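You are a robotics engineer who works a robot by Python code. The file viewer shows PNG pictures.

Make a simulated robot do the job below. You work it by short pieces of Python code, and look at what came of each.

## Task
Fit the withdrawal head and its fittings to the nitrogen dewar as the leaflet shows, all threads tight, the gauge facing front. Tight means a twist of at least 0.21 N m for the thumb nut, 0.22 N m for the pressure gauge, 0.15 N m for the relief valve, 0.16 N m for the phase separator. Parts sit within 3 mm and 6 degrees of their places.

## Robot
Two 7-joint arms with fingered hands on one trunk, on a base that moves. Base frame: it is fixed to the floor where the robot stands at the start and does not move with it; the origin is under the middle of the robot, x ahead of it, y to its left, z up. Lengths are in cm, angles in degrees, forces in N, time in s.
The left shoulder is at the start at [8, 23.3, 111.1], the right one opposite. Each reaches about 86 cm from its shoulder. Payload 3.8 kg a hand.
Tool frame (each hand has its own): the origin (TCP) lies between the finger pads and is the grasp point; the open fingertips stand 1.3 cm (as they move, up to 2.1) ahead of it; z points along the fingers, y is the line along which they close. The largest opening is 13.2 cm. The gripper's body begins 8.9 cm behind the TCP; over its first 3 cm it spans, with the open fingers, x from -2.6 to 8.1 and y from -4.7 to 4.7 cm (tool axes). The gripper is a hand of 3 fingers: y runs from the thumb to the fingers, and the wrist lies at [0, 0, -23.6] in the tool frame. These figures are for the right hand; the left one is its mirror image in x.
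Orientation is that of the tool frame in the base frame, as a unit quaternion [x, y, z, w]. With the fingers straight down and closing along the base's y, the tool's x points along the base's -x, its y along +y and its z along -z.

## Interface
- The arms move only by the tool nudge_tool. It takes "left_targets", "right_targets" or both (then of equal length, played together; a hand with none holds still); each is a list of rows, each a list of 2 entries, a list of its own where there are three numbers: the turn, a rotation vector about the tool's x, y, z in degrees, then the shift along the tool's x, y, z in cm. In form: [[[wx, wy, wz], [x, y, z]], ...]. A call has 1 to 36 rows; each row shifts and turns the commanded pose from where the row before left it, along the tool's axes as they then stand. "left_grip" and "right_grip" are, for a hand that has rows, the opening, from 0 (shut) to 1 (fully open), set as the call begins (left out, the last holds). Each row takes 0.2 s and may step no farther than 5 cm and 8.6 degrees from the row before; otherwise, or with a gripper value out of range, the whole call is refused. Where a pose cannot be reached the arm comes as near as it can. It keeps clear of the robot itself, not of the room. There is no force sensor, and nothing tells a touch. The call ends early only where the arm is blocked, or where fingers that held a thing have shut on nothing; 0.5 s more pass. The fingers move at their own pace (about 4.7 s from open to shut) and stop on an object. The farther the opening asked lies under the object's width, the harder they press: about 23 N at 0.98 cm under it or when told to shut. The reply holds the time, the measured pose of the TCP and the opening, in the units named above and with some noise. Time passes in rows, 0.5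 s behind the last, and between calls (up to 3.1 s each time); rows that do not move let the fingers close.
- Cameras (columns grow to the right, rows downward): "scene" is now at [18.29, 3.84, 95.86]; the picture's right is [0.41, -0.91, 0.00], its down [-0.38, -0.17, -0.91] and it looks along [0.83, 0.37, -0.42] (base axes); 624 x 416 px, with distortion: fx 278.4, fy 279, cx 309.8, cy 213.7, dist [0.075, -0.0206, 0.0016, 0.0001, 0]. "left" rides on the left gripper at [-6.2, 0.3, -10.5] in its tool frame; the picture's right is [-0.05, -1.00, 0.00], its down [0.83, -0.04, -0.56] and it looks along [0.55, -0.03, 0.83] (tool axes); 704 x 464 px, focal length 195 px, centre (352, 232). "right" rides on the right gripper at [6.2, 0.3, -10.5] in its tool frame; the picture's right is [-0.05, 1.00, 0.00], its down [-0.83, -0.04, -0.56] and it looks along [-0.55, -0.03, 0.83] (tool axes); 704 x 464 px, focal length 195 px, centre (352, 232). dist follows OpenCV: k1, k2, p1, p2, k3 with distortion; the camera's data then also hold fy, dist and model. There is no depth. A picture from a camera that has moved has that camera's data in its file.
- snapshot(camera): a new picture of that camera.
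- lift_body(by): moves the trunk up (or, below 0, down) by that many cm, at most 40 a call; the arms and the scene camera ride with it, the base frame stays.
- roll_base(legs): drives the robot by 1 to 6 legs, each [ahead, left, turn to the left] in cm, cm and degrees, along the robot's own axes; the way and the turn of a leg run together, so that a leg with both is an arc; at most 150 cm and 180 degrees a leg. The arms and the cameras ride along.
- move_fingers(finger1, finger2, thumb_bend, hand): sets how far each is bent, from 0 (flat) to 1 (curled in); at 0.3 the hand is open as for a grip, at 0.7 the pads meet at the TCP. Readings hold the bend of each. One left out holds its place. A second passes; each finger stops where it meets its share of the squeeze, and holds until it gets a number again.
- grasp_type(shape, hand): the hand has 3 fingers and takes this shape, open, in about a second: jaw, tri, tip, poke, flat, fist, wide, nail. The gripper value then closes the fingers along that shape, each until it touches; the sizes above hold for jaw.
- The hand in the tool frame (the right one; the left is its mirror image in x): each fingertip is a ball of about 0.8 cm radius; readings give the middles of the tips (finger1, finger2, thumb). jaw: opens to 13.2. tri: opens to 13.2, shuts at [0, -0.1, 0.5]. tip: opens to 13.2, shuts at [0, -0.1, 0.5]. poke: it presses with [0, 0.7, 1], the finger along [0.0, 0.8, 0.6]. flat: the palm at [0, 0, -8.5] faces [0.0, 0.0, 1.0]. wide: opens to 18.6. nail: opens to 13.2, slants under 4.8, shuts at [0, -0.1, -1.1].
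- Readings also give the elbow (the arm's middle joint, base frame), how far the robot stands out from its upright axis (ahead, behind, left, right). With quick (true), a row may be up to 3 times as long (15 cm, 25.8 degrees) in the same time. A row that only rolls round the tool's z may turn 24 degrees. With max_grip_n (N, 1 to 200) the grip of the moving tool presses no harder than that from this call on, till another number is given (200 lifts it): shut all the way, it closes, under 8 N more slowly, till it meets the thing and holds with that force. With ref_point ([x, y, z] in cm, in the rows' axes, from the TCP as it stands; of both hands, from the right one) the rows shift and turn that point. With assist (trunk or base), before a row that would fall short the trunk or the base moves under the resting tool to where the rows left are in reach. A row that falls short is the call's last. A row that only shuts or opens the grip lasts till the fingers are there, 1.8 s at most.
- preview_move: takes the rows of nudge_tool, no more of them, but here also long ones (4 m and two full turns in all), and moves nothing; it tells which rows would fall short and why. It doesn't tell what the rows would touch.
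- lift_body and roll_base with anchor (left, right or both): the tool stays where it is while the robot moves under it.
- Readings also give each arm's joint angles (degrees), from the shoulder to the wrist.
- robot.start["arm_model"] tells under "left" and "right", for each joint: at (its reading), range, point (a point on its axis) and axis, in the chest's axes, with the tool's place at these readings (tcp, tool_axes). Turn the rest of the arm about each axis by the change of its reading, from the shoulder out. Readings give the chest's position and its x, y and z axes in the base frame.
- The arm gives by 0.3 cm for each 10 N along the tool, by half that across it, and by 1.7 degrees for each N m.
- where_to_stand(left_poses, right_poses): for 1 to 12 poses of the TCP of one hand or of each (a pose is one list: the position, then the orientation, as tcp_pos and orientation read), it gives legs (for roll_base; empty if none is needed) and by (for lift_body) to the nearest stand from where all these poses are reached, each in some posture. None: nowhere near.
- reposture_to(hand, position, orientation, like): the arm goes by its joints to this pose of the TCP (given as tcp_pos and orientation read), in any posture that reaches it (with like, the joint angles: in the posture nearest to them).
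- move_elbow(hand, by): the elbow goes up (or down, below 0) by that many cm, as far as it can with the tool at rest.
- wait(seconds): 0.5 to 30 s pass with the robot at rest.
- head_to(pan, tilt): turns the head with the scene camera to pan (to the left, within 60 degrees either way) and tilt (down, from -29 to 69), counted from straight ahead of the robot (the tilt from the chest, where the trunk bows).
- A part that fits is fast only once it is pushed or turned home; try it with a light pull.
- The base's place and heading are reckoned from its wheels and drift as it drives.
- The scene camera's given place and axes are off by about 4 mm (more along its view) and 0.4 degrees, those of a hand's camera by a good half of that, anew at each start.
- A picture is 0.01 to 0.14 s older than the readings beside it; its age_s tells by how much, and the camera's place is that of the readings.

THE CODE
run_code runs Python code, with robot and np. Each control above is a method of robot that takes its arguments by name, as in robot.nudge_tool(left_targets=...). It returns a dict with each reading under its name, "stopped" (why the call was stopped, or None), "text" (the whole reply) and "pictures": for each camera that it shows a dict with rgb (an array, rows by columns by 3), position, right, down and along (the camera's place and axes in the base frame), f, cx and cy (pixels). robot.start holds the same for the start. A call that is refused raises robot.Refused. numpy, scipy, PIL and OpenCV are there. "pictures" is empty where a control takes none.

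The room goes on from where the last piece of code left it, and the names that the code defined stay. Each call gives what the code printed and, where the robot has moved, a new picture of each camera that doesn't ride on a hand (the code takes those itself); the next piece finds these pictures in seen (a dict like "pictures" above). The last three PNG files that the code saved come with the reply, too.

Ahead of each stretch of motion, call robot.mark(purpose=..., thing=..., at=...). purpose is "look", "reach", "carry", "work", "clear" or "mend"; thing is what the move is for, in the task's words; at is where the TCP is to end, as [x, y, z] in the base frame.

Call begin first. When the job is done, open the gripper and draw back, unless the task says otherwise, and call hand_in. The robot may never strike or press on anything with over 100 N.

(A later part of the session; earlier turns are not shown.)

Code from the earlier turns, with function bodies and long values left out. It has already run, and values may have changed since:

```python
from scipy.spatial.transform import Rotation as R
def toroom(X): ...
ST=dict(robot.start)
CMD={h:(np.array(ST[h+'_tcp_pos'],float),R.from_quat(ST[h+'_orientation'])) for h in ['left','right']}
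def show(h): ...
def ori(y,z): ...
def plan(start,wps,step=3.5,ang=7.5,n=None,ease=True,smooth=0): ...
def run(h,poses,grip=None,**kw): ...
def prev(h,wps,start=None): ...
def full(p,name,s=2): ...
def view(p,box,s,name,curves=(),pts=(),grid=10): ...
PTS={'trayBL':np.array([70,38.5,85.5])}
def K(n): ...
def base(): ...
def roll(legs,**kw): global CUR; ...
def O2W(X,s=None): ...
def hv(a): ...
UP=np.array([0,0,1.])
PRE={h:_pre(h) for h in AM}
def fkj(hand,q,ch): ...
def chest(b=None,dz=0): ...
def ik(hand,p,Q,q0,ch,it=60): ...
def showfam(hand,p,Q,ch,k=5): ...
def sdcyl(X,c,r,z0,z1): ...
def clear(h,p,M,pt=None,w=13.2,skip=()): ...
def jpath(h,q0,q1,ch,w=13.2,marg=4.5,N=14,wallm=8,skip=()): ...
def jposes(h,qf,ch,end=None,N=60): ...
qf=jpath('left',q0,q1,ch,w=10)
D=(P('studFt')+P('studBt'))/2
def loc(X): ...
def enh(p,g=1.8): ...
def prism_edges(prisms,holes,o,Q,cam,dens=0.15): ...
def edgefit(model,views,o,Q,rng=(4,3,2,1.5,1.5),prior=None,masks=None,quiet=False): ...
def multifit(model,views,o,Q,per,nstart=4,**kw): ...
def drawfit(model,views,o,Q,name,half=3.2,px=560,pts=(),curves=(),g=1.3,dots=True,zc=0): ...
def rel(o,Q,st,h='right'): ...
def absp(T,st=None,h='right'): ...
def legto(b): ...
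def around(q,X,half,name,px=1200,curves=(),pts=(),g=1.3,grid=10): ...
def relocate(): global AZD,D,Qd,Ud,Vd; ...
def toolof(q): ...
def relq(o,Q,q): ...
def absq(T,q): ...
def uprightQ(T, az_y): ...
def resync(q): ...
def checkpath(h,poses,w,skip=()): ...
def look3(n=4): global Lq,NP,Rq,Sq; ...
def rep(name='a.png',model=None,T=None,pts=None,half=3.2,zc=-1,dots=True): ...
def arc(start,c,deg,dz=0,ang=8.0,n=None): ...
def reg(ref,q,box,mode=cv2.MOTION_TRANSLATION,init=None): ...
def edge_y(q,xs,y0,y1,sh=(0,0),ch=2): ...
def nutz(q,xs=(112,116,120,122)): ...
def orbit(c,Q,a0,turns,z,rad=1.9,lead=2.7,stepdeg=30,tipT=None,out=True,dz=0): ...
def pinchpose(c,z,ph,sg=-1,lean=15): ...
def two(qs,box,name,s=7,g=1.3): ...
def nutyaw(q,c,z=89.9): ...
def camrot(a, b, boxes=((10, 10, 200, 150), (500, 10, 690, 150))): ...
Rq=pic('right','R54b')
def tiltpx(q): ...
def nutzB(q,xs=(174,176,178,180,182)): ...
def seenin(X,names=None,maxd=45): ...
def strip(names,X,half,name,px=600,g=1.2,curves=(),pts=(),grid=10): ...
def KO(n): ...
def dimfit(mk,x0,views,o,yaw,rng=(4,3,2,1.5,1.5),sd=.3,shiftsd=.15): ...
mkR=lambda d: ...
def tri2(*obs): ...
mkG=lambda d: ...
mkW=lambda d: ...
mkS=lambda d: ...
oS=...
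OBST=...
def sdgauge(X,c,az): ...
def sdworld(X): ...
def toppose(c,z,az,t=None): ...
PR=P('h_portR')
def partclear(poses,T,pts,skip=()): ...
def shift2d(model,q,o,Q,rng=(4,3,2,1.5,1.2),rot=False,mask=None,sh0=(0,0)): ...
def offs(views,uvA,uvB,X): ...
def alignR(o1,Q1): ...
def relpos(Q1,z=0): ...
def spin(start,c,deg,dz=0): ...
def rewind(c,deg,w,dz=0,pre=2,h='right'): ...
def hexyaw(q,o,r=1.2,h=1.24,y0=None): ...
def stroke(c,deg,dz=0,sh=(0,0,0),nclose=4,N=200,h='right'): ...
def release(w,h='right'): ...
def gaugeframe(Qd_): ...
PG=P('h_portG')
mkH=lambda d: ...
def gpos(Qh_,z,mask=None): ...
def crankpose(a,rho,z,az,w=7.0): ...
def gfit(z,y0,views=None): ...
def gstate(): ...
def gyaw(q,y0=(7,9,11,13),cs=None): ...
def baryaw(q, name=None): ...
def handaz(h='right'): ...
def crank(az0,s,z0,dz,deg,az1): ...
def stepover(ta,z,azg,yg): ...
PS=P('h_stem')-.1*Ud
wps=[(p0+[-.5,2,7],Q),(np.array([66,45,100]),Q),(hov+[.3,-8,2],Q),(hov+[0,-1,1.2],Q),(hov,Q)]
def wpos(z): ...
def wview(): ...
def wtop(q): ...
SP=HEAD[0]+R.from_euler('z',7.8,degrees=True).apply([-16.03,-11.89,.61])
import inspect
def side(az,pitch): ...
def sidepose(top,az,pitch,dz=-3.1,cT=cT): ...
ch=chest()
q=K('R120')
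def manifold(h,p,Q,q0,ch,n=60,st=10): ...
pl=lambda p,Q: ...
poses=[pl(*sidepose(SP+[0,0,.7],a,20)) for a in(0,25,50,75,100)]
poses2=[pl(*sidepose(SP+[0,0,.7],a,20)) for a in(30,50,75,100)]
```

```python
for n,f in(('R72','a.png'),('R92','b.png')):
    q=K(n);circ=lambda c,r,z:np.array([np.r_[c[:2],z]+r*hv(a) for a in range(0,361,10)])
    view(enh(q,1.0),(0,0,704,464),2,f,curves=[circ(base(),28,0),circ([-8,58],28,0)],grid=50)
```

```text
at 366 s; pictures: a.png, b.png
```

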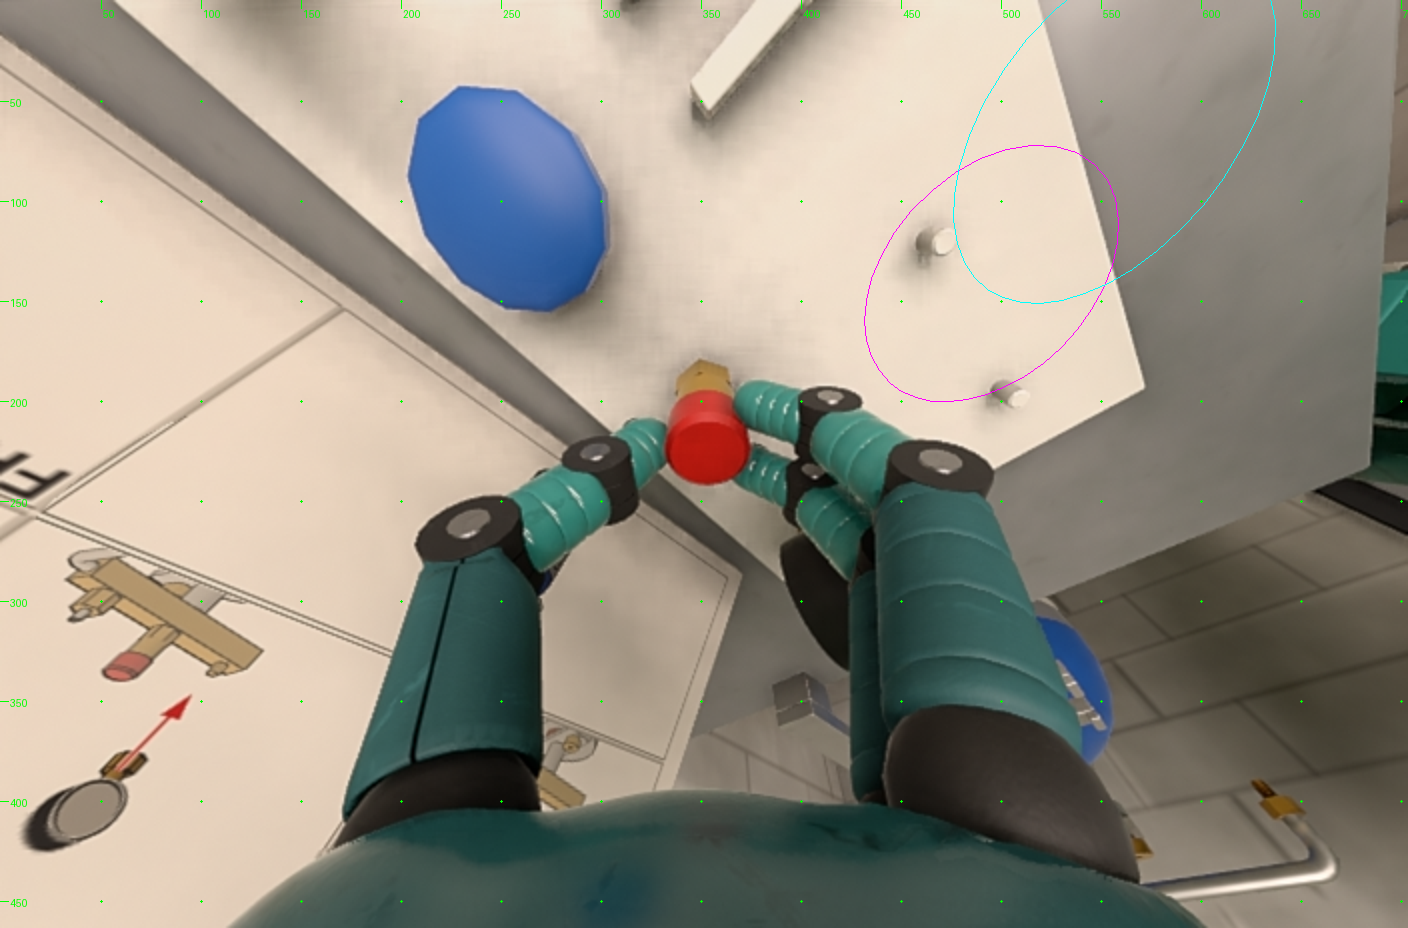

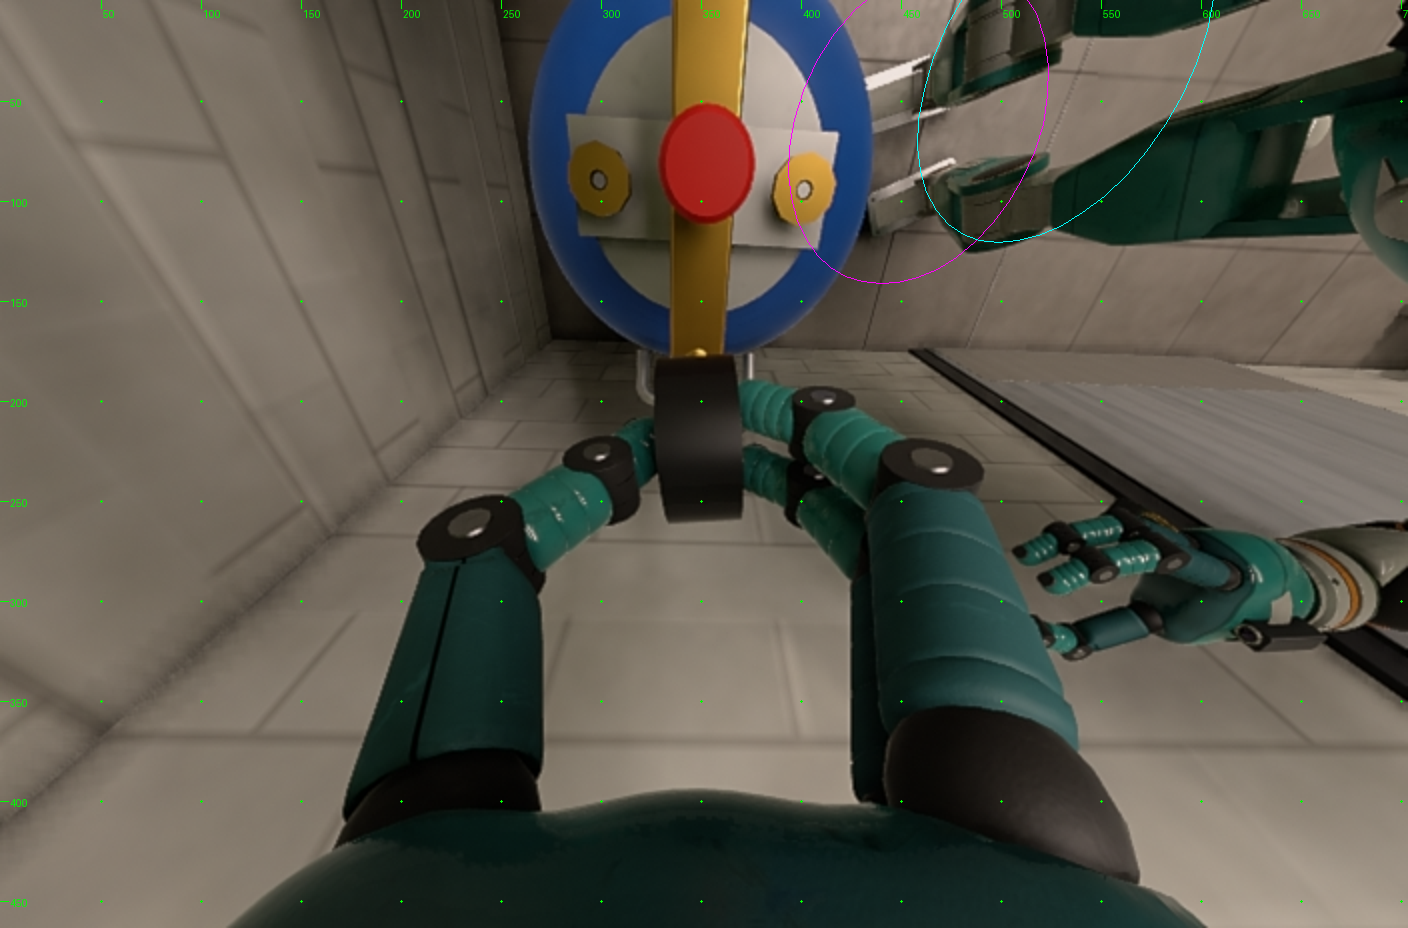

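```python
def simq(h,poses,q,ch,every=3,w=6,skip=()):
    q=np.array(q,float);rg=PRE[h][7]
    for i,(p,Q) in enumerate(poses):
        q,ok=ik(h,p,Q,q,ch);f=fkj(h,q,ch)
        if i%every==every-1 or i==len(poses)-1 or not ok:print('  ',i,ok,p.round(),q.round(),'elb',toroom(f[2][3]).round(),'m',np.minimum(q-rg[:,0],rg[:,1]-q).min().round(),clear(h,f[0],f[1],f[2],w,skip))
    return q
q0=np.array(ST['right_joint angles']);b0=base();ch0=chest()
def ride(pose,b,b0=None):
    b0=base() if b0 is None else b0;Z=R.from_euler('z',b[2]-b0[2],degrees=True);return Z.apply(pose[0]-np.r_[b0[:2],0])+np.r_[b[:2],0],Z*pose[1]
bN=np.array([0,62,22.]);chN=chest(bN)
up=(CMD['right'][0]+[0,0,4],CMD['right'][1]);q1=simq('right',[up],q0,ch0)
print('base first')
s=ride(up,bN);g=sidepose(oS,-30,20);pre=(g[0]-hv(-30)*10+[0,0,5],g[1])
q2=simq('right',plan(s,[pre,g]),q1,chN,skip=('t_sep',))
e=sidepose(SP+[0,0,-1.5],30,20);q3=simq('right',plan(g,[(g[0]+[0,0,5],None),(e[0]-hv(70)*20+[0,0,8],side(20,20)),e]),q2,chN,skip=('t_sep',))
q4=simq('right',arc(e,SP,72,2),q3,chN,every=2)
print('grasp first')
g=sidepose(oS,-40,20);pre=(g[0]-hv(-40)*10+[0,0,5],g[1])
q2=simq('right',plan(up,[pre,g]),q1,ch0,skip=('t_sep',))
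```

```text
0 True [ 63.  84. 104.] [ 95.  52. -68.  99.  99. -95.  89.] elb [ 70.  45. 124.] m 20.0 (np.float64(4.9), 'valve')
base first
   2 True [ 49.  61. 103.] [ 89.  69. -67. 116.  89. -87. 104.] elb [ 45.  23. 124.] m 28.0 (np.float64(13.9), 'fork')
   5 True [ 51.  52. 101.] [ 81.  87. -67. 131.  74. -76. 121.] elb [ 38.  15. 125.] m 13.0 (np.float64(13.2), 'fork')
   8 True [ 53.  43. 100.] [ 69. 102. -69. 139.  53. -65. 142.] elb [ 31.  11. 127.] m 5.0 (np.float64(12.0), 'table')
   11 True [56. 34. 98.] [ 58. 110. -75. 139.  27. -60. 170.] elb [ 27.   9. 128.] m 2.0 (np.float64(10.7), 'table')
   14 True [58. 25. 97.] [ 51. 110. -81. 132.   7. -63. 199.] elb [ 26.   9. 127.] m -27.0 (np.float64(9.7), 'table')
   17 True [60. 16. 95.] [ 47. 106. -84. 120.   0. -69. 222.] elb [ 28.   9. 125.] m -50.0 (np.float64(8.0), 'table')
   20 True [68. 11. 91.] [ 47.  95. -84.  95.  -1. -57. 224.] elb [ 31.  10. 120.] m -52.0 (np.float64(3.6), 'table')
   21 True [69. 11. 90.] [ 47.  93. -84.  91.  -1. -54. 224.] elb [ 32.  10. 119.] m -52.0 (np.float64(2.8), 'table')
   2 True [67. 14. 95.] [ 50. 101. -83. 103.   1. -57. 220.] elb [ 30.   9. 123.] m -48.0 (np.float64(7.6), 'table')
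   5 True [62. 22. 94.] [ 48. 102. -84. 121.  -7. -66. 221.] elb [ 29.   9. 124.] m -49.0 (np.float64(7.2), 'table')
   8 True [57. 31. 94.] [ 47.  99. -85. 134. -14. -76. 218.] elb [ 30.   9. 122.] m -46.0 (np.float64(6.8), 'table')
   11 True [51. 40. 93.] [ 46.  90. -86. 144. -21. -87. 211.] elb [ 33.  10. 118.] m -39.0 (np.float64(6.3), 'table')
   14 True [46. 49. 93.] [ 46.  75. -88. 149. -27. -97. 200.] elb [ 36.  14. 111.] m -28.0 (np.float64(5.9), 'table')
   17 True [41. 58. 93.] [  48.   58.  -91.  149.  -31. -106.  189.] elb [ 39.  20. 104.] m -17.0 (np.float64(7.5), 'table')
   20 True [43. 67. 89.] [ 53.  46. -89. 133. -25. -97. 189.] elb [ 42.  27. 102.] m -17.0 (np.float64(7.1), 'pipe')
   23 True [47. 76. 85.] [ 57.  36. -87. 114. -21. -84. 190.] elb [ 43.  33. 101.] m -18.0 (np.float64(4.3), 'pipe')
   24 True [47. 77. 84.] [ 58.  34. -87. 110. -21. -81. 191.] elb [ 43.  34. 101.] m -19.0 (np.float64(4.3), 'pipe')
   1 True [47. 77. 85.] [ 60.  45. -91. 114. -24. -61. 192.] elb [ 44.  29. 105.] m -20.0 (np.float64(4.0), 'pipe')
   3 True [47. 77. 85.] [ 63.  53. -92. 111. -32. -38. 197.] elb [ 44.  26. 108.] m -25.0 (np.float64(3.7), 'pipe')
   5 True [48. 77. 86.] [ 57.  56. -81. 104. -51. -10. 207.] elb [ 43.  23. 107.] m -35.0 (np.float64(3.4), 'pipe')
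   7 True [48. 77. 86.] [ 42.  48. -51.  91. -58.  28. 199.] elb [ 39.  24. 101.] m -27.0 (np.float64(3.1), 'pipe')
   8 True [48. 77. 86.] [ 44.  45. -48.  84. -54.  41. 191.] elb [ 40.  26. 100.] m -19.0 (np.float64(2.7), 'fork')
grasp first
   2 True [ 63.  76. 103.] [ 90.  70. -67. 123.  90. -89. 109.] elb [ 67.  36. 125.] m 21.0 (np.float64(6.9), 'pipe')
   5 True [ 62.  66. 101.] [ 83.  91. -67. 145.  76. -83. 130.] elb [ 61.  26. 126.] m -1.0 (np.float64(11.2), 'fork')
   8 True [ 62.  55. 100.] [ 71. 114. -72. 159.  53. -73. 150.] elb [ 50.  20. 130.] m -15.0 (np.float64(8.4), 'fork')
   11 True [62. 45. 99.] [ 57. 131. -89. 163.  15. -65. 178.] elb [ 42.  20. 134.] m -19.0 (np.float64(8.7), 'fork')
   14 True [62. 35. 97.] [  53.  133. -111.  156.  -15.  -69.  207.] elb [ 40.  20. 135.] m -35.0 (np.float64(10.0), 'table')
   17 True [62. 25. 96.] [  55.  130. -124.  145.  -23.  -75.  233.] elb [ 41.  19. 133.] m -61.0 (np.float64(9.3), 'table')
   20 True [63. 16. 94.] [  59.  124. -130.  129.  -18.  -75.  252.] elb [ 44.  18. 131.] m -80.0 (np.float64(6.6), 'table')
   23 True [69. 11. 90.] [  59.  113. -132.  109.  -15.  -66.  260.] elb [ 49.  19. 127.] m -88.0 (np.float64(2.8), 'table')
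at 366 s; pictures: none, as the robot has not moved
```

```python
def showman(p,Q,ch,seed):
    M=manifold('right',p,Q,seed,ch,60,20);seen_=set()
    for x in M:
        for fl in(0,1):
            q=x[:7].copy()
            if fl:q[4]+=180;q[5]*=-1;q[6]+=180;q=(q+180)%360-180
            rg=PRE['right'][7];m=np.minimum(q-rg[:,0],rg[:,1]-q).min();key=(fl,*(x[7:10]/7).round())
            if m>8 and key not in seen_:seen_.add(key);f=fkj('right',q,ch);print('  ',q.round(),toroom(x[7:10]).round(),m.round(),clear('right',f[0],f[1],f[2],6,('t_sep',)))
print('grasp');showman(*sidepose(oS,-25,20),chN,[30,30,60,90,0,-40,90])
for a in(20,100):
    print(a);showman(*sidepose(SP+[0,0,.7],a,20),chN,[30,20,-30,110,-60,-40,120])
```

```text
grasp
   [ 22.  18.  54.  90.   3. -43.  86.] [28. 30. 89.] 41.0 (np.float64(2.8), 'table')
   [ 15.  24.  44.  90.   1. -42. 101.] [26. 26. 90.] 47.0 (np.float64(2.8), 'table')
   [  5.  39.  26.  89.  -3. -42. 131.] [22. 18. 94.] 41.0 (np.float64(2.8), 'table')
   [  1.  48.  18.  89.  -4. -43. 147.] [22. 14. 97.] 25.0 (np.float64(2.8), 'table')
   [   4.   83.  -25.   89.   -6.  -47. -159.] [ 26.   8. 113.] 13.0 (np.float64(2.8), 'table')
   [  22.   92.  -55.   90.   -7.  -48. -143.] [ 29.   9. 117.] 29.0 (np.float64(2.8), 'table')
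   [  69.   93. -116.   90.   -8.  -50. -122.] [ 34.  11. 122.] 31.0 (np.float64(2.8), 'table')
   [  80.   91. -131.   90.   -8.  -51. -117.] [ 35.  12. 123.] 16.0 (np.float64(2.8), 'table')
   [ 85.  25. 137.  90.   7. -52. -20.] [ 49.  39. 112.] 10.0 (np.float64(2.8), 'table')
   [ 77.  18. 127.  90.   8. -51.  -6.] [ 47.  41. 108.] 20.0 (np.float64(2.8), 'table')
   [ 61.  10. 105.  91.   9. -48.  21.] [42. 41. 99.] 33.0 (np.float64(2.8), 'table')
   [ 52.   8.  93.  91.   8. -47.  35.] [39. 40. 96.] 31.0 (np.float64(2.8), 'table')
   [ 43.   9.  82.  91.   7. -45.  48.] [36. 38. 93.] 32.0 (np.float64(2.8), 'table')
   [ 27.  15.  61.  90.   4. -43.  77.] [30. 32. 90.] 38.0 (np.float64(2.8), 'table')
   [  3.  42.  24.  89.  -3. -43. 137.] [22. 16. 95.] 35.0 (np.float64(2.8), 'table')
   [  84.   90. -136.   90.   -8.  -51. -114.] [ 36.  13. 124.] 11.0 (np.float64(2.8), 'table')
   [ 82.  23. 134.  90.   7. -52. -16.] [ 48.  40. 111.] 13.0 (np.float64(2.8), 'table')
   [ 67.  12. 112.  90.   9. -49.  12.] [ 44.  42. 102.] 35.0 (np.float64(2.8), 'table')
20
   [ 11.  -5. -34. 108. -47. -57. 133.] [18. 43. 86.] 18.0 (np.float64(2.8), 'pipe')
   [ 11.  -5. -34. 108. 133.  57. -47.] [18. 43. 86.] 18.0 (np.float64(2.8), 'pipe')
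   [ 26.  13. -50. 109. -39. -74. 154.] [28. 37. 88.] 18.0 (np.float64(2.8), 'pipe')
   [ 26.  13. -50. 109. 141.  74. -26.] [28. 37. 88.] 23.0 (np.float64(2.8), 'pipe')
   [ 35.  20. -59. 109. -34. -82. 164.] [33. 36. 91.] 8.0 (np.float64(2.8), 'pipe')
   [ 35.  20. -59. 109. 146.  82. -16.] [33. 36. 91.] 18.0 (np.float64(2.8), 'pipe')
   [ 44.  25. -69. 109. 152.  88.  -6.] [38. 36. 94.] 12.0 (np.float64(2.8), 'pipe')
   [  74.   28. -100.  109.   -5.  -98. -154.] [ 47.  41. 107.] 17.0 (np.float64(2.8), 'pipe')
   [  84.   25. -110.  109.    3.  -98. -142.] [ 48.  44. 111.] 17.0 (np.float64(2.8), 'pipe')
   [  93.   21. -119.  109.   11.  -97. -131.] [ 48.  48. 115.] 18.0 (np.float64(2.8), 'pipe')
   [ 102.   14. -128.  109.   19.  -94. -119.] [ 47.  52. 119.] 19.0 (np.float64(2.8), 'pipe')
   [ 109.    7. -137.  108.   27.  -89. -108.] [ 44.  56. 122.] 10.0 (np.float64(2.8), 'pipe')
   [ 109.    7. -137.  108. -153.   89.   72.] [ 44.  56. 122.] 10.0 (np.float64(2.8), 'pipe')
100
   [  78.   53. -105.   87.   32.   30.  131.] [ 47.  28. 114.] 41.0 (np.float64(2.8), 'pipe')
   [  78.   53. -105.   87. -148.  -30.  -49.] [ 47.  28. 114.] 16.0 (np.float64(2.8), 'pipe')
   [ 62.  54. -80.  87.  -9.  27. 162.] [ 44.  25. 109.] 10.0 (np.float64(2.8), 'pipe')
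   [ 52.  51. -63.  86. 143. -31.   2.] [ 42.  25. 104.] 21.0 (np.float64(2.8), 'pipe')
   [  41.   43.  -43.   86.  -62.   42. -163.] [39. 26. 99.] 9.0 (np.float64(2.8), 'pipe')
   [ 41.  43. -43.  86. 118. -42.  17.] [39. 26. 99.] 46.0 (np.float64(2.8), 'pipe')
   [  36.   37.  -32.   86.  -73.   49. -159.] [37. 27. 96.] 13.0 (np.float64(2.8), 'pipe')
   [ 36.  37. -32.  86. 107. -49.  21.] [37. 27. 96.] 57.0 (np.float64(2.8), 'pipe')
   [  32.   29.  -21.   85.  -84.   59. -157.] [35. 30. 93.] 15.0 (np.float64(2.8), 'pipe')
   [ 32.  29. -21.  85.  96. -59.  23.] [35. 30. 93.] 52.0 (np.float64(2.8), 'pipe')
   [  29.   11.    1.   85. -104.   78. -158.] [31. 37. 89.] 14.0 (np.float64(2.7), 'table')
   [ 29.  11.   1.  85.  76. -78.  22.] [31. 37. 89.] 34.0 (np.float64(2.7), 'table')
   [  30.    2.   12.   85. -113.   88. -161.] [30. 42. 89.] 11.0 (np.float64(2.8), 'pipe')
   [ 30.   2.  12.  85.  67. -88.  19.] [30. 42. 89.] 25.0 (np.float64(2.8), 'pipe')
   [  37.  -14.   35.   86.   47. -103.    8.] [29. 50. 91.] 9.0 (np.float64(2.8), 'pipe')
   [  94.   45. -133.   86.   66.   44.  111.] [ 49.  34. 120.] 14.0 (np.float64(2.8), 'pipe')
   [  94.   45. -133.   86. -114.  -44.  -69.] [ 49.  34. 120.] 14.0 (np.float64(2.8), 'pipe')
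   [  88.   49. -122.   86.   54.   37.  117.] [ 48.  32. 118.] 25.0 (np.float64(2.8), 'pipe')
   [  88.   49. -122.   86. -126.  -37.  -63.] [ 48.  32. 118.] 25.0 (np.float64(2.8), 'pipe')
   [ 55.  52. -69.  87. 153. -29.  -5.] [ 43.  25. 106.] 11.0 (np.float64(2.8), 'pipe')
at 366 s; pictures: none, as the robot has not moved
```

```python
OBST['wheel']=lambda X:sdcyl(X,PS*[1,1,0],2.7,96.5,99.6)
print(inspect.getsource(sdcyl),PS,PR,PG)
bN=np.r_[b0[:2]-20*hv(b0[2])[:2],b0[2]];chN=chest(bN);print(bN)
up=(CMD['right'][0]+[0,0,5],CMD['right'][1]);q1=simq('right',[up],q0,ch0)
g=sidepose(oS,-38,20);pre=(g[0]-hv(-38)*13+[0,0,9],g[1])
qp,ok=ik('right',*pre,[10,25,55,110,0,-50,100],chN);print(qp.round(),ok)
for f in np.linspace(0,1,15):
    q=q1+(qp-q1)*f;F=fkj('right',q,chN);print(q.round(),F[0].round(),'z',F[1][:,2].round(2),'elb',toroom(F[2][3]).round(),clear('right',F[0],F[1],F[2],7))
q2=simq('right',plan(pre,[g]),qp,chN,skip=('t_sep',))
e=sidepose(SP+[0,0,-1.5],22,20);q3=simq('right',plan(g,[(g[0]+[0,0,5],None),(e[0]-hv(80)*22+[0,0,8],side(10,20)),e]),q2,chN,skip=('t_sep',))
q4=simq('right',arc(e,SP,78,2),q3,chN,every=2)
```

```text
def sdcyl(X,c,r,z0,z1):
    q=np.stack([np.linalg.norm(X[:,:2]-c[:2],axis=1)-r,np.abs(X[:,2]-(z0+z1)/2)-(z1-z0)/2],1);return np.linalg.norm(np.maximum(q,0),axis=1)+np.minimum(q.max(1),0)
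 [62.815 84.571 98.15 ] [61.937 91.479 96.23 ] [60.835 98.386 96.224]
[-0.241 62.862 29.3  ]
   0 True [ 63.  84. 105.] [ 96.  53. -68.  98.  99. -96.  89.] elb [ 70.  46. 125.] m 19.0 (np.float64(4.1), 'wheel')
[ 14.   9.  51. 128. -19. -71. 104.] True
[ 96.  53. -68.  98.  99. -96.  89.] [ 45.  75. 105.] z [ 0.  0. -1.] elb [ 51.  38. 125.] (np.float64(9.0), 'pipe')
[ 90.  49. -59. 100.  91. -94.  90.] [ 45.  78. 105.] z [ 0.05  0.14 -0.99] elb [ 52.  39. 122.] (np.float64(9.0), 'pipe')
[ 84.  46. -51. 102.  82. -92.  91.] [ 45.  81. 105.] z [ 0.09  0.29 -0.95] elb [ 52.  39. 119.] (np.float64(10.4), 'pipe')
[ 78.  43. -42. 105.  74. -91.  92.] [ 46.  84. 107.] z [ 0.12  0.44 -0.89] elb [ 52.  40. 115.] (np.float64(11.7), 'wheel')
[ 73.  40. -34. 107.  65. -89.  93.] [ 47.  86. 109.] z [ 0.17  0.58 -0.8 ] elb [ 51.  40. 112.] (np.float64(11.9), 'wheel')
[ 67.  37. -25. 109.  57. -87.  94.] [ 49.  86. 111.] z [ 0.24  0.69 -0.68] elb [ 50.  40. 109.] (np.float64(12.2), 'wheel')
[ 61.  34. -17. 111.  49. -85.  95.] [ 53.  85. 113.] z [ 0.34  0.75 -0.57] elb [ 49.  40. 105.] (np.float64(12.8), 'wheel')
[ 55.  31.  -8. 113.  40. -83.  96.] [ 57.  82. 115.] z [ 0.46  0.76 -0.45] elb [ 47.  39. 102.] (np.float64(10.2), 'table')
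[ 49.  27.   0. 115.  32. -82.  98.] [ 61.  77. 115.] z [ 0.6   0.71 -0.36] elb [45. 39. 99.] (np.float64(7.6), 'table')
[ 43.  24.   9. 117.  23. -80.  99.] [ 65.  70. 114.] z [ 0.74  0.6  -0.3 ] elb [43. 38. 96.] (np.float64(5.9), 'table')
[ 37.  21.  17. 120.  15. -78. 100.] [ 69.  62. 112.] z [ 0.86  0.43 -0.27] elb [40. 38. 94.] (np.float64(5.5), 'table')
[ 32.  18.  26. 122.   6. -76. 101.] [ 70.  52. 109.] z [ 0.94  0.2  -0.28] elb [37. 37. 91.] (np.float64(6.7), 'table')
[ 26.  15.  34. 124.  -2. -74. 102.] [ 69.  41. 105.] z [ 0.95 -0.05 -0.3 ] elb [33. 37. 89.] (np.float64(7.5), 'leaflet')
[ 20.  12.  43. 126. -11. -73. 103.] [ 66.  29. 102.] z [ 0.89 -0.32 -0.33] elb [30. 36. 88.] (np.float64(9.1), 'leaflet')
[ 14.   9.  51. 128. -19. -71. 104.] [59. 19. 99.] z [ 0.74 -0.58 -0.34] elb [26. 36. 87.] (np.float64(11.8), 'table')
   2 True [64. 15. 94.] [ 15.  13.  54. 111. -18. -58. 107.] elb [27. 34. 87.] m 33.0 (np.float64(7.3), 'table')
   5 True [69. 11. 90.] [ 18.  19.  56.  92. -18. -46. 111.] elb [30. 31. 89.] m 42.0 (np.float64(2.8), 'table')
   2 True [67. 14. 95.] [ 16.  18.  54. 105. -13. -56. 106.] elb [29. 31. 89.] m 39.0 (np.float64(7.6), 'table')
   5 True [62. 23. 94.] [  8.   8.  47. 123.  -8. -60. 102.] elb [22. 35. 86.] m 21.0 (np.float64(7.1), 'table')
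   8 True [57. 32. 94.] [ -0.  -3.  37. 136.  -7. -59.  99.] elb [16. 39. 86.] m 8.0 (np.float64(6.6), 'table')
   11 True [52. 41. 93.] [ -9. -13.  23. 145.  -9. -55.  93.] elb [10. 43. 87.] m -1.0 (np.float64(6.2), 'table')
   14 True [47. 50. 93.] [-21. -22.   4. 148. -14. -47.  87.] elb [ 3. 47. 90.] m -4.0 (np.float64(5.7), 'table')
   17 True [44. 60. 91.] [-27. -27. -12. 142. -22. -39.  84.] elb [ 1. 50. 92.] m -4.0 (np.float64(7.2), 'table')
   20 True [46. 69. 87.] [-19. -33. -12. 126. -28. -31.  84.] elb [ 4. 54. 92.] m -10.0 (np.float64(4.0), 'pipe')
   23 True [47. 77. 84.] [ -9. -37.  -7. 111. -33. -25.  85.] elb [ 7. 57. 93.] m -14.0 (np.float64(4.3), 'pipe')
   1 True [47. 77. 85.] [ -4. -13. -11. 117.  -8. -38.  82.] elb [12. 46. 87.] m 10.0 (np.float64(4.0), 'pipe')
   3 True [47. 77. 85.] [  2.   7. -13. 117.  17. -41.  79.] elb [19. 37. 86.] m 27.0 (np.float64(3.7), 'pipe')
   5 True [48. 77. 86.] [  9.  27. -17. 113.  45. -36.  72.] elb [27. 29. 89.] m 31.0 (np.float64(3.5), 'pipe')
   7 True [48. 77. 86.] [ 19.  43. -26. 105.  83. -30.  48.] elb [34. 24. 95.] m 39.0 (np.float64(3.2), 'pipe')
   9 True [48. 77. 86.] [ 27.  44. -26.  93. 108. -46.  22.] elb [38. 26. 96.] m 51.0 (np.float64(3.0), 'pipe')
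at 366 s; pictures: none, as the robot has not moved
```

```python
p,Q=CMD['right'];up=(p+[0,0,5.5],Q)
robot.mark(purpose='clear',thing='handwheel',at=[float(v) for v in up[0]])
poses=[[p,Q]]+plan((p,Q),[up],step=2.0)
run('right',poses,grip=6.6/13.2,max_grip_n=12);show('right');look3();print(wtop(Lq))
two([K('S129'),Sq],(170,110,410,260),'a.png',s=3.3);full(enh(Rq,1.1),'b.png',2)
```

```text
t=368.1 right pos [ 62.76  84.59 105.35] y [0.991 0.134 0.001] z [ 0.002 -0.001 -1.   ] w 6.49 q [97.0, 52.6, -68.2, 97.4, 100.0, -96.1, 88.1] elb [62.97, 55.09, 125.53]
   tips [[1.3, 4.09, 0.48], [-1.24, 4.02, 0.49], [0.07, -4.2, 0.34]] bend [0.5, 0.5, 0.5] err [ 0.03  0.19 -0.01] [-0.08 -0.09 -0.1 ]
pic 130 tool [ 62.9   84.63 105.43] err [0.17 0.23 0.06] [-0.17 -0.11  0.05]
168.5
at 368 s; pictures: scene, a.png, b.png
```

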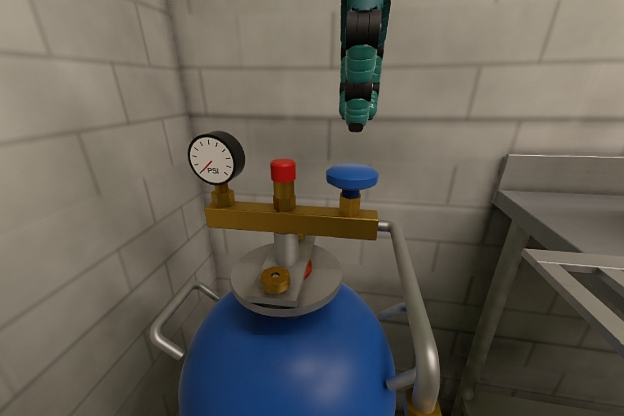

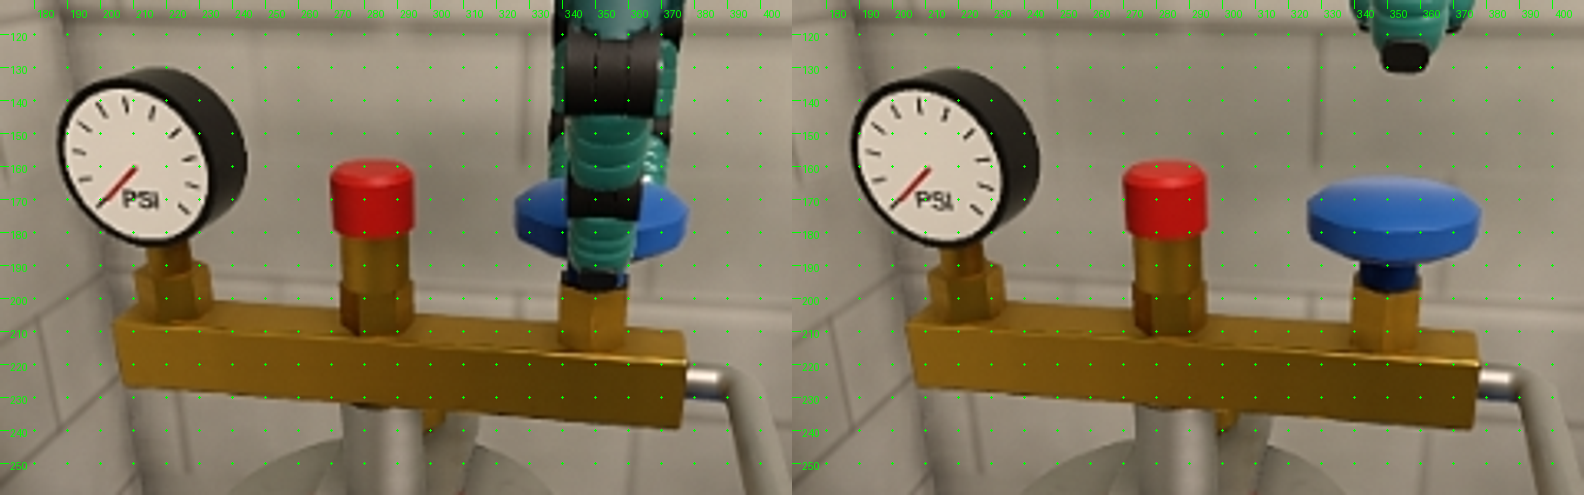

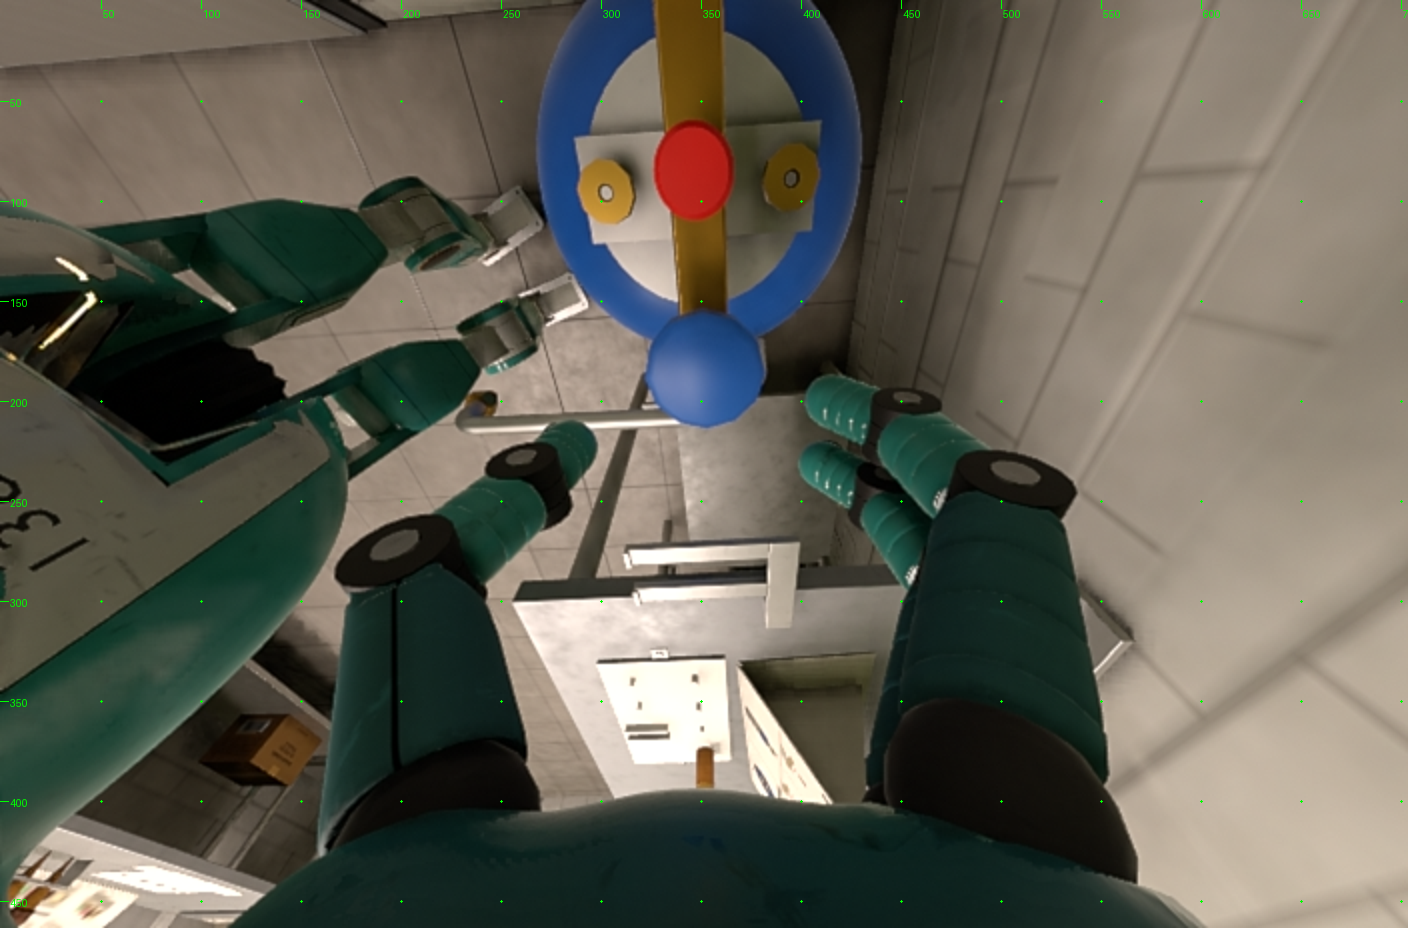

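```python
PTS['SP']=O2W(SP);PTS['oS']=O2W(oS);PTS['D3']=O2W(D);PTS['PS']=O2W(PS);PTS['PR']=O2W(PR);PTS['PG']=O2W(PG)
OLD=dict(SP=SP.copy(),oS=oS.copy(),D=D.copy(),b=base())
g=sidepose(oS,-38,20)
robot.mark(purpose='reach',thing='phase separator',at=[float(v) for v in g[0]])
r=roll([[-24,0,0]]);show('right');show('left');look3()
view(enh(Sq,1.2),(0,0,624,416),2,'a.png',pts=[SP,PR,PG,PS],grid=50);view(enh(Lq,1.0),(0,0,704,464),2,'b.png',pts=[SP,PR,PG,PS],grid=50);view(enh(Rq,1.1),(0,0,704,464),2,'c.png',pts=[SP,PR,PG,PS,oS],grid=50)
```

```text
t: 370.3
left_tcp_pos: [14.54, 98.49, 95.89]
left_orientation: [0.701, 0.098, 0.7, -0.096]
left_gripper_width: 4.81
left_shape: jaw
left_bend: [0.56, 0.56, 0.55]
left_fingertips: [[-1.25, 3.12, 0.59], [1.15, 3.23, 0.5], [0.07, -3.3, 0.39]]
left_joint angles: [-30.2, 22.6, -5.3, 141.8, 16.6, -10.7, -88.3]
left_elbow: [-36.44, 83.06, 93.04]
right_tcp_pos: [41.71, 72.27, 105.28]
right_orientation: [0.66, 0.751, 0.0, 0.001]
right_gripper_width: 6.49
right_shape: jaw
right_bend: [0.5, 0.5, 0.5]
right_fingertips: [[1.3, 4.09, 0.48], [-1.24, 4.02, 0.49], [0.07, -4.2, 0.34]]
right_joint angles: [97.0, 52.6, -68.2, 97.5, 100.0, -96.1, 88.2]
right_elbow: [41.65, 42.64, 125.54]
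trunk travel left (down, up): [-48.0, 0.2]
robot x, y, heading: [-3.96, 60.61, 29.2]
stands out: [52.8, 28.0, 42.0, 44.4]
chest position: [-5.32, 60.08, 118.33]
chest axes: [[0.8664, 0.4824, -0.1291], [-0.4864, 0.8737, 0.0], [0.1128, 0.0628, 0.9916]]
head pan, tilt: [-11.9, 25.0]
t=370.3 right pos [ 41.71  72.27 105.28] y [0.992 0.128 0.001] z [ 0.002 -0.001 -1.   ] w 6.49 q [97.0, 52.6, -68.2, 97.5, 100.0, -96.1, 88.2] elb [41.65, 42.64, 125.54]
   tips [[1.3, 4.09, 0.48], [-1.24, 4.02, 0.49], [0.07, -4.2, 0.34]] bend [0.5, 0.5, 0.5] err [0. 0. 0.] [0. 0. 0.]
t=370.3 left pos [14.54 98.49 95.89] y [ 0.272 -0.962  0.003] z [ 0.962  0.272 -0.002] w 4.81 q [-30.2, 22.6, -5.3, 141.8, 16.6, -10.7, -88.3] elb [-36.44, 83.06, 93.04]
   tips [[-1.25, 3.12, 0.59], [1.15, 3.23, 0.5], [0.07, -3.3, 0.39]] bend [0.56, 0.56, 0.55] err [0. 0. 0.] [0. 0. 0.]
pic 131 tool [ 41.94  72.43 105.48] err [0.23 0.16 0.2 ] [-0.12  0.01  0.05]
at 370 s; pictures: scene, a.png, b.png, c.png
```

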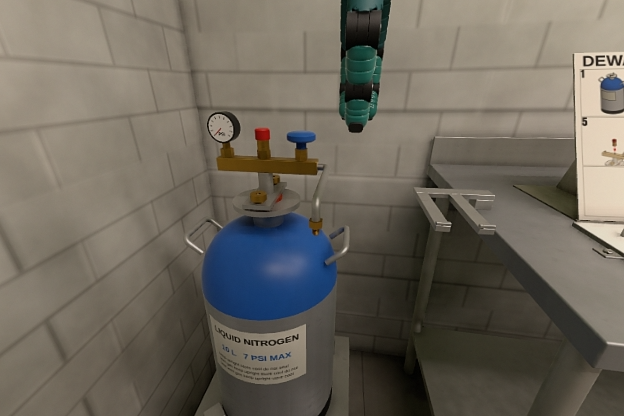

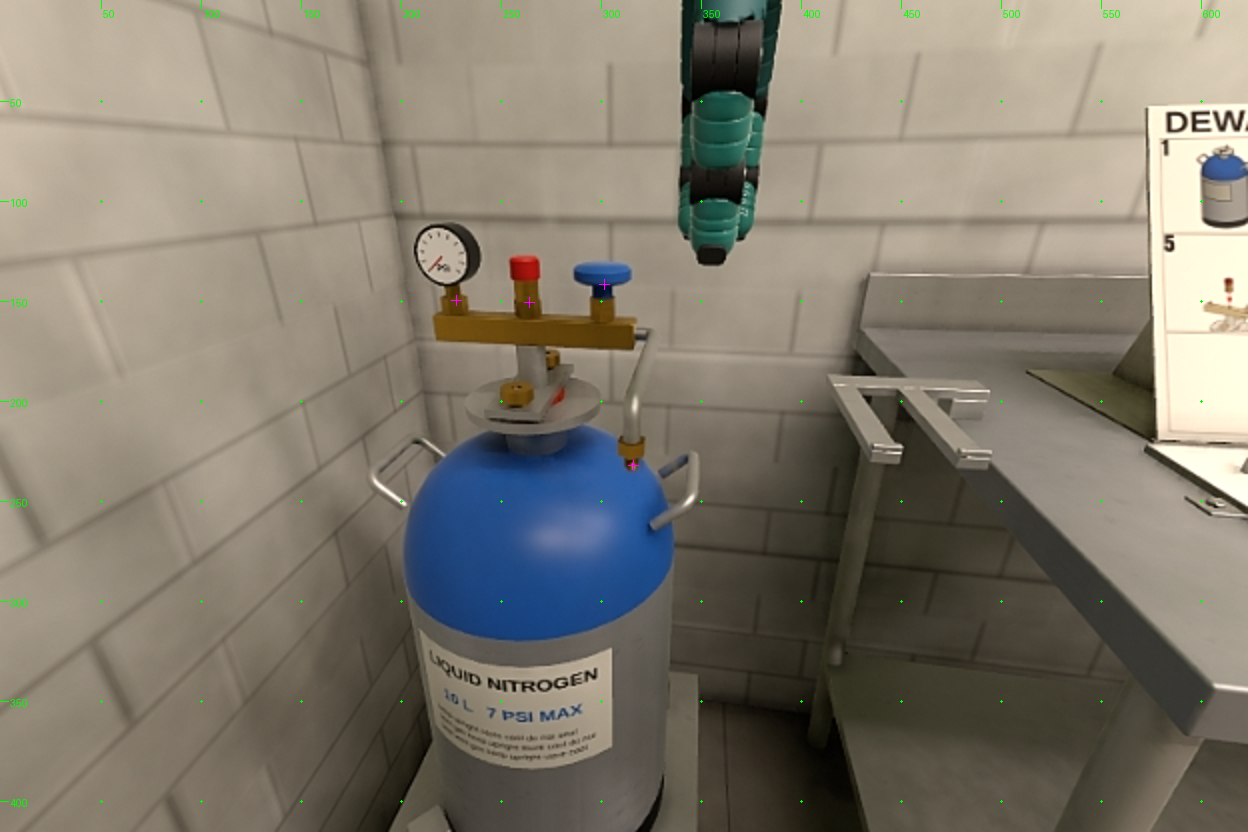

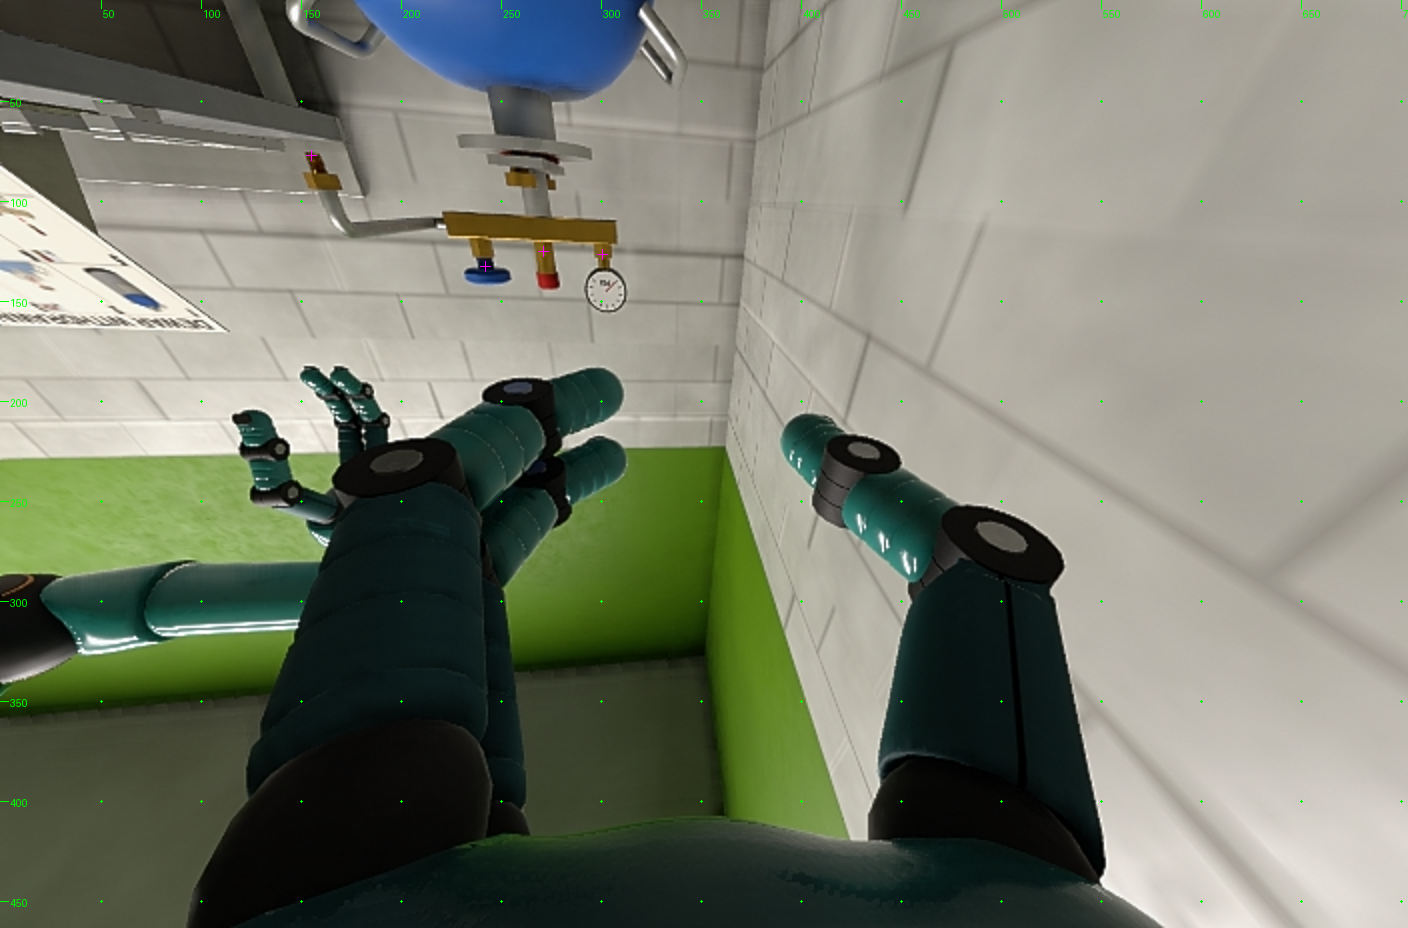

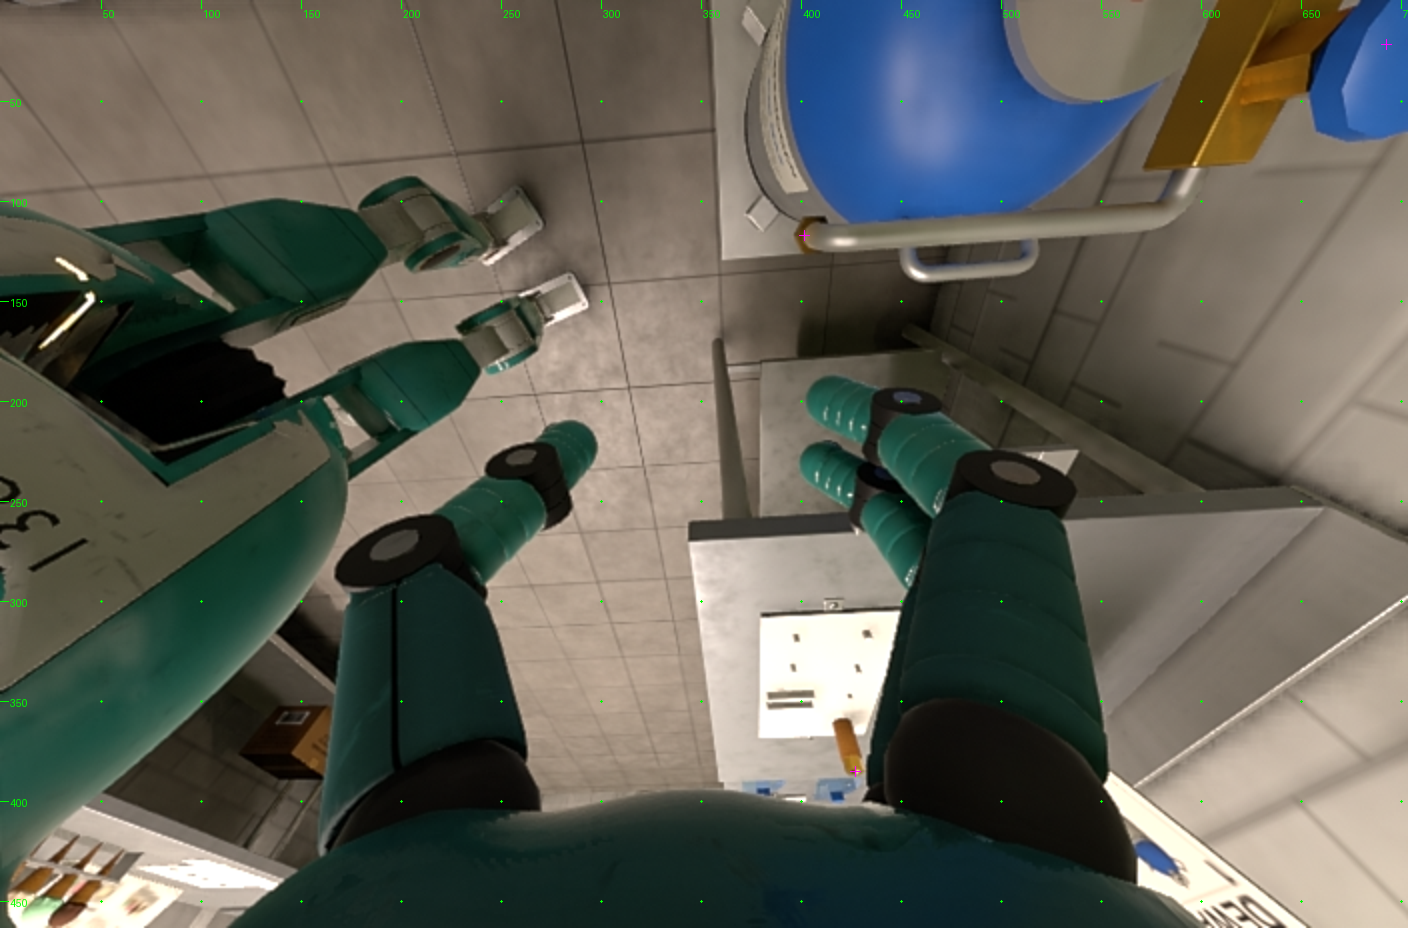

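```python
strip([Sq,Lq,Rq],SP+[0,0,1.2],3.2,'a.png',px=580,pts=[SP],grid=5)
ch=chest();q0=np.array(ST['right_joint angles'])
g=sidepose(oS,-38,20);pre=(g[0]-hv(-38)*8+[0,0,4.5],g[1])
prev('right',[pre,g])
qp,ok=ik('right',*pre,[15,35,35,100,-10,-50,125],ch);print(qp.round(),ok)
qf=jpath('right',q0,qp,ch,w=6.6,skip=('t_sep',))
for f in np.linspace(0,1,11):
    q=qf(f);F=fkj('right',q,ch);print(q.round(),F[0].round(),'z',F[1][:,2].round(2),'elb',toroom(F[2][3]).round(),clear('right',F[0],F[1],F[2],7))
wps=jposes('right',qf,ch,end=pre);poses=plan(CMD['right'],wps,step=4.5,ang=8.2);print(len(poses));prev('right',poses)
```

```text
Traceback (most recent call last):
  File "code196", line 1, in <module>
    strip([Sq,Lq,Rq],SP+[0,0,1.2],3.2,'a.png',px=580,pts=[SP],grid=5)
    ~~~~~^^^^^^^^^^^^^^^^^^^^^^^^^^^^^^^^^^^^^^^^^^^^^^^^^^^^^^^^^^^^
  File "code114", line 6, in strip
    c=np.ravel(f(X));uv=proj(q,ball(q,c,half));m=(uv.max(0)+uv.min(0))/2;hw=int((uv.max(0)-uv.min(0)).max()/2);x0,y0=int(m[0])-hw,int(m[1])-hw
                               ~~~~^^^^^^^^^^
  File "code11", line 16, in ball
    def ball(p,c,r=0.8): return circ(c,r,np.array(c)-p['position'])
                                ~~~~^^^^^^^^^^^^^^^^^^^^^^^^^^^^^^^
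  File "code190", line 2, in <lambda>
    q=K(n);circ=lambda c,r,z:np.array([np.r_[c[:2],z]+r*hv(a) for a in range(0,361,10)])
                                       ~~~~~~~~~~~~~~^~~~~~~~
ValueError: operands could not be broadcast together with shapes (5,) (3,)
at 370 s; pictures: none, as the robot has not moved
```

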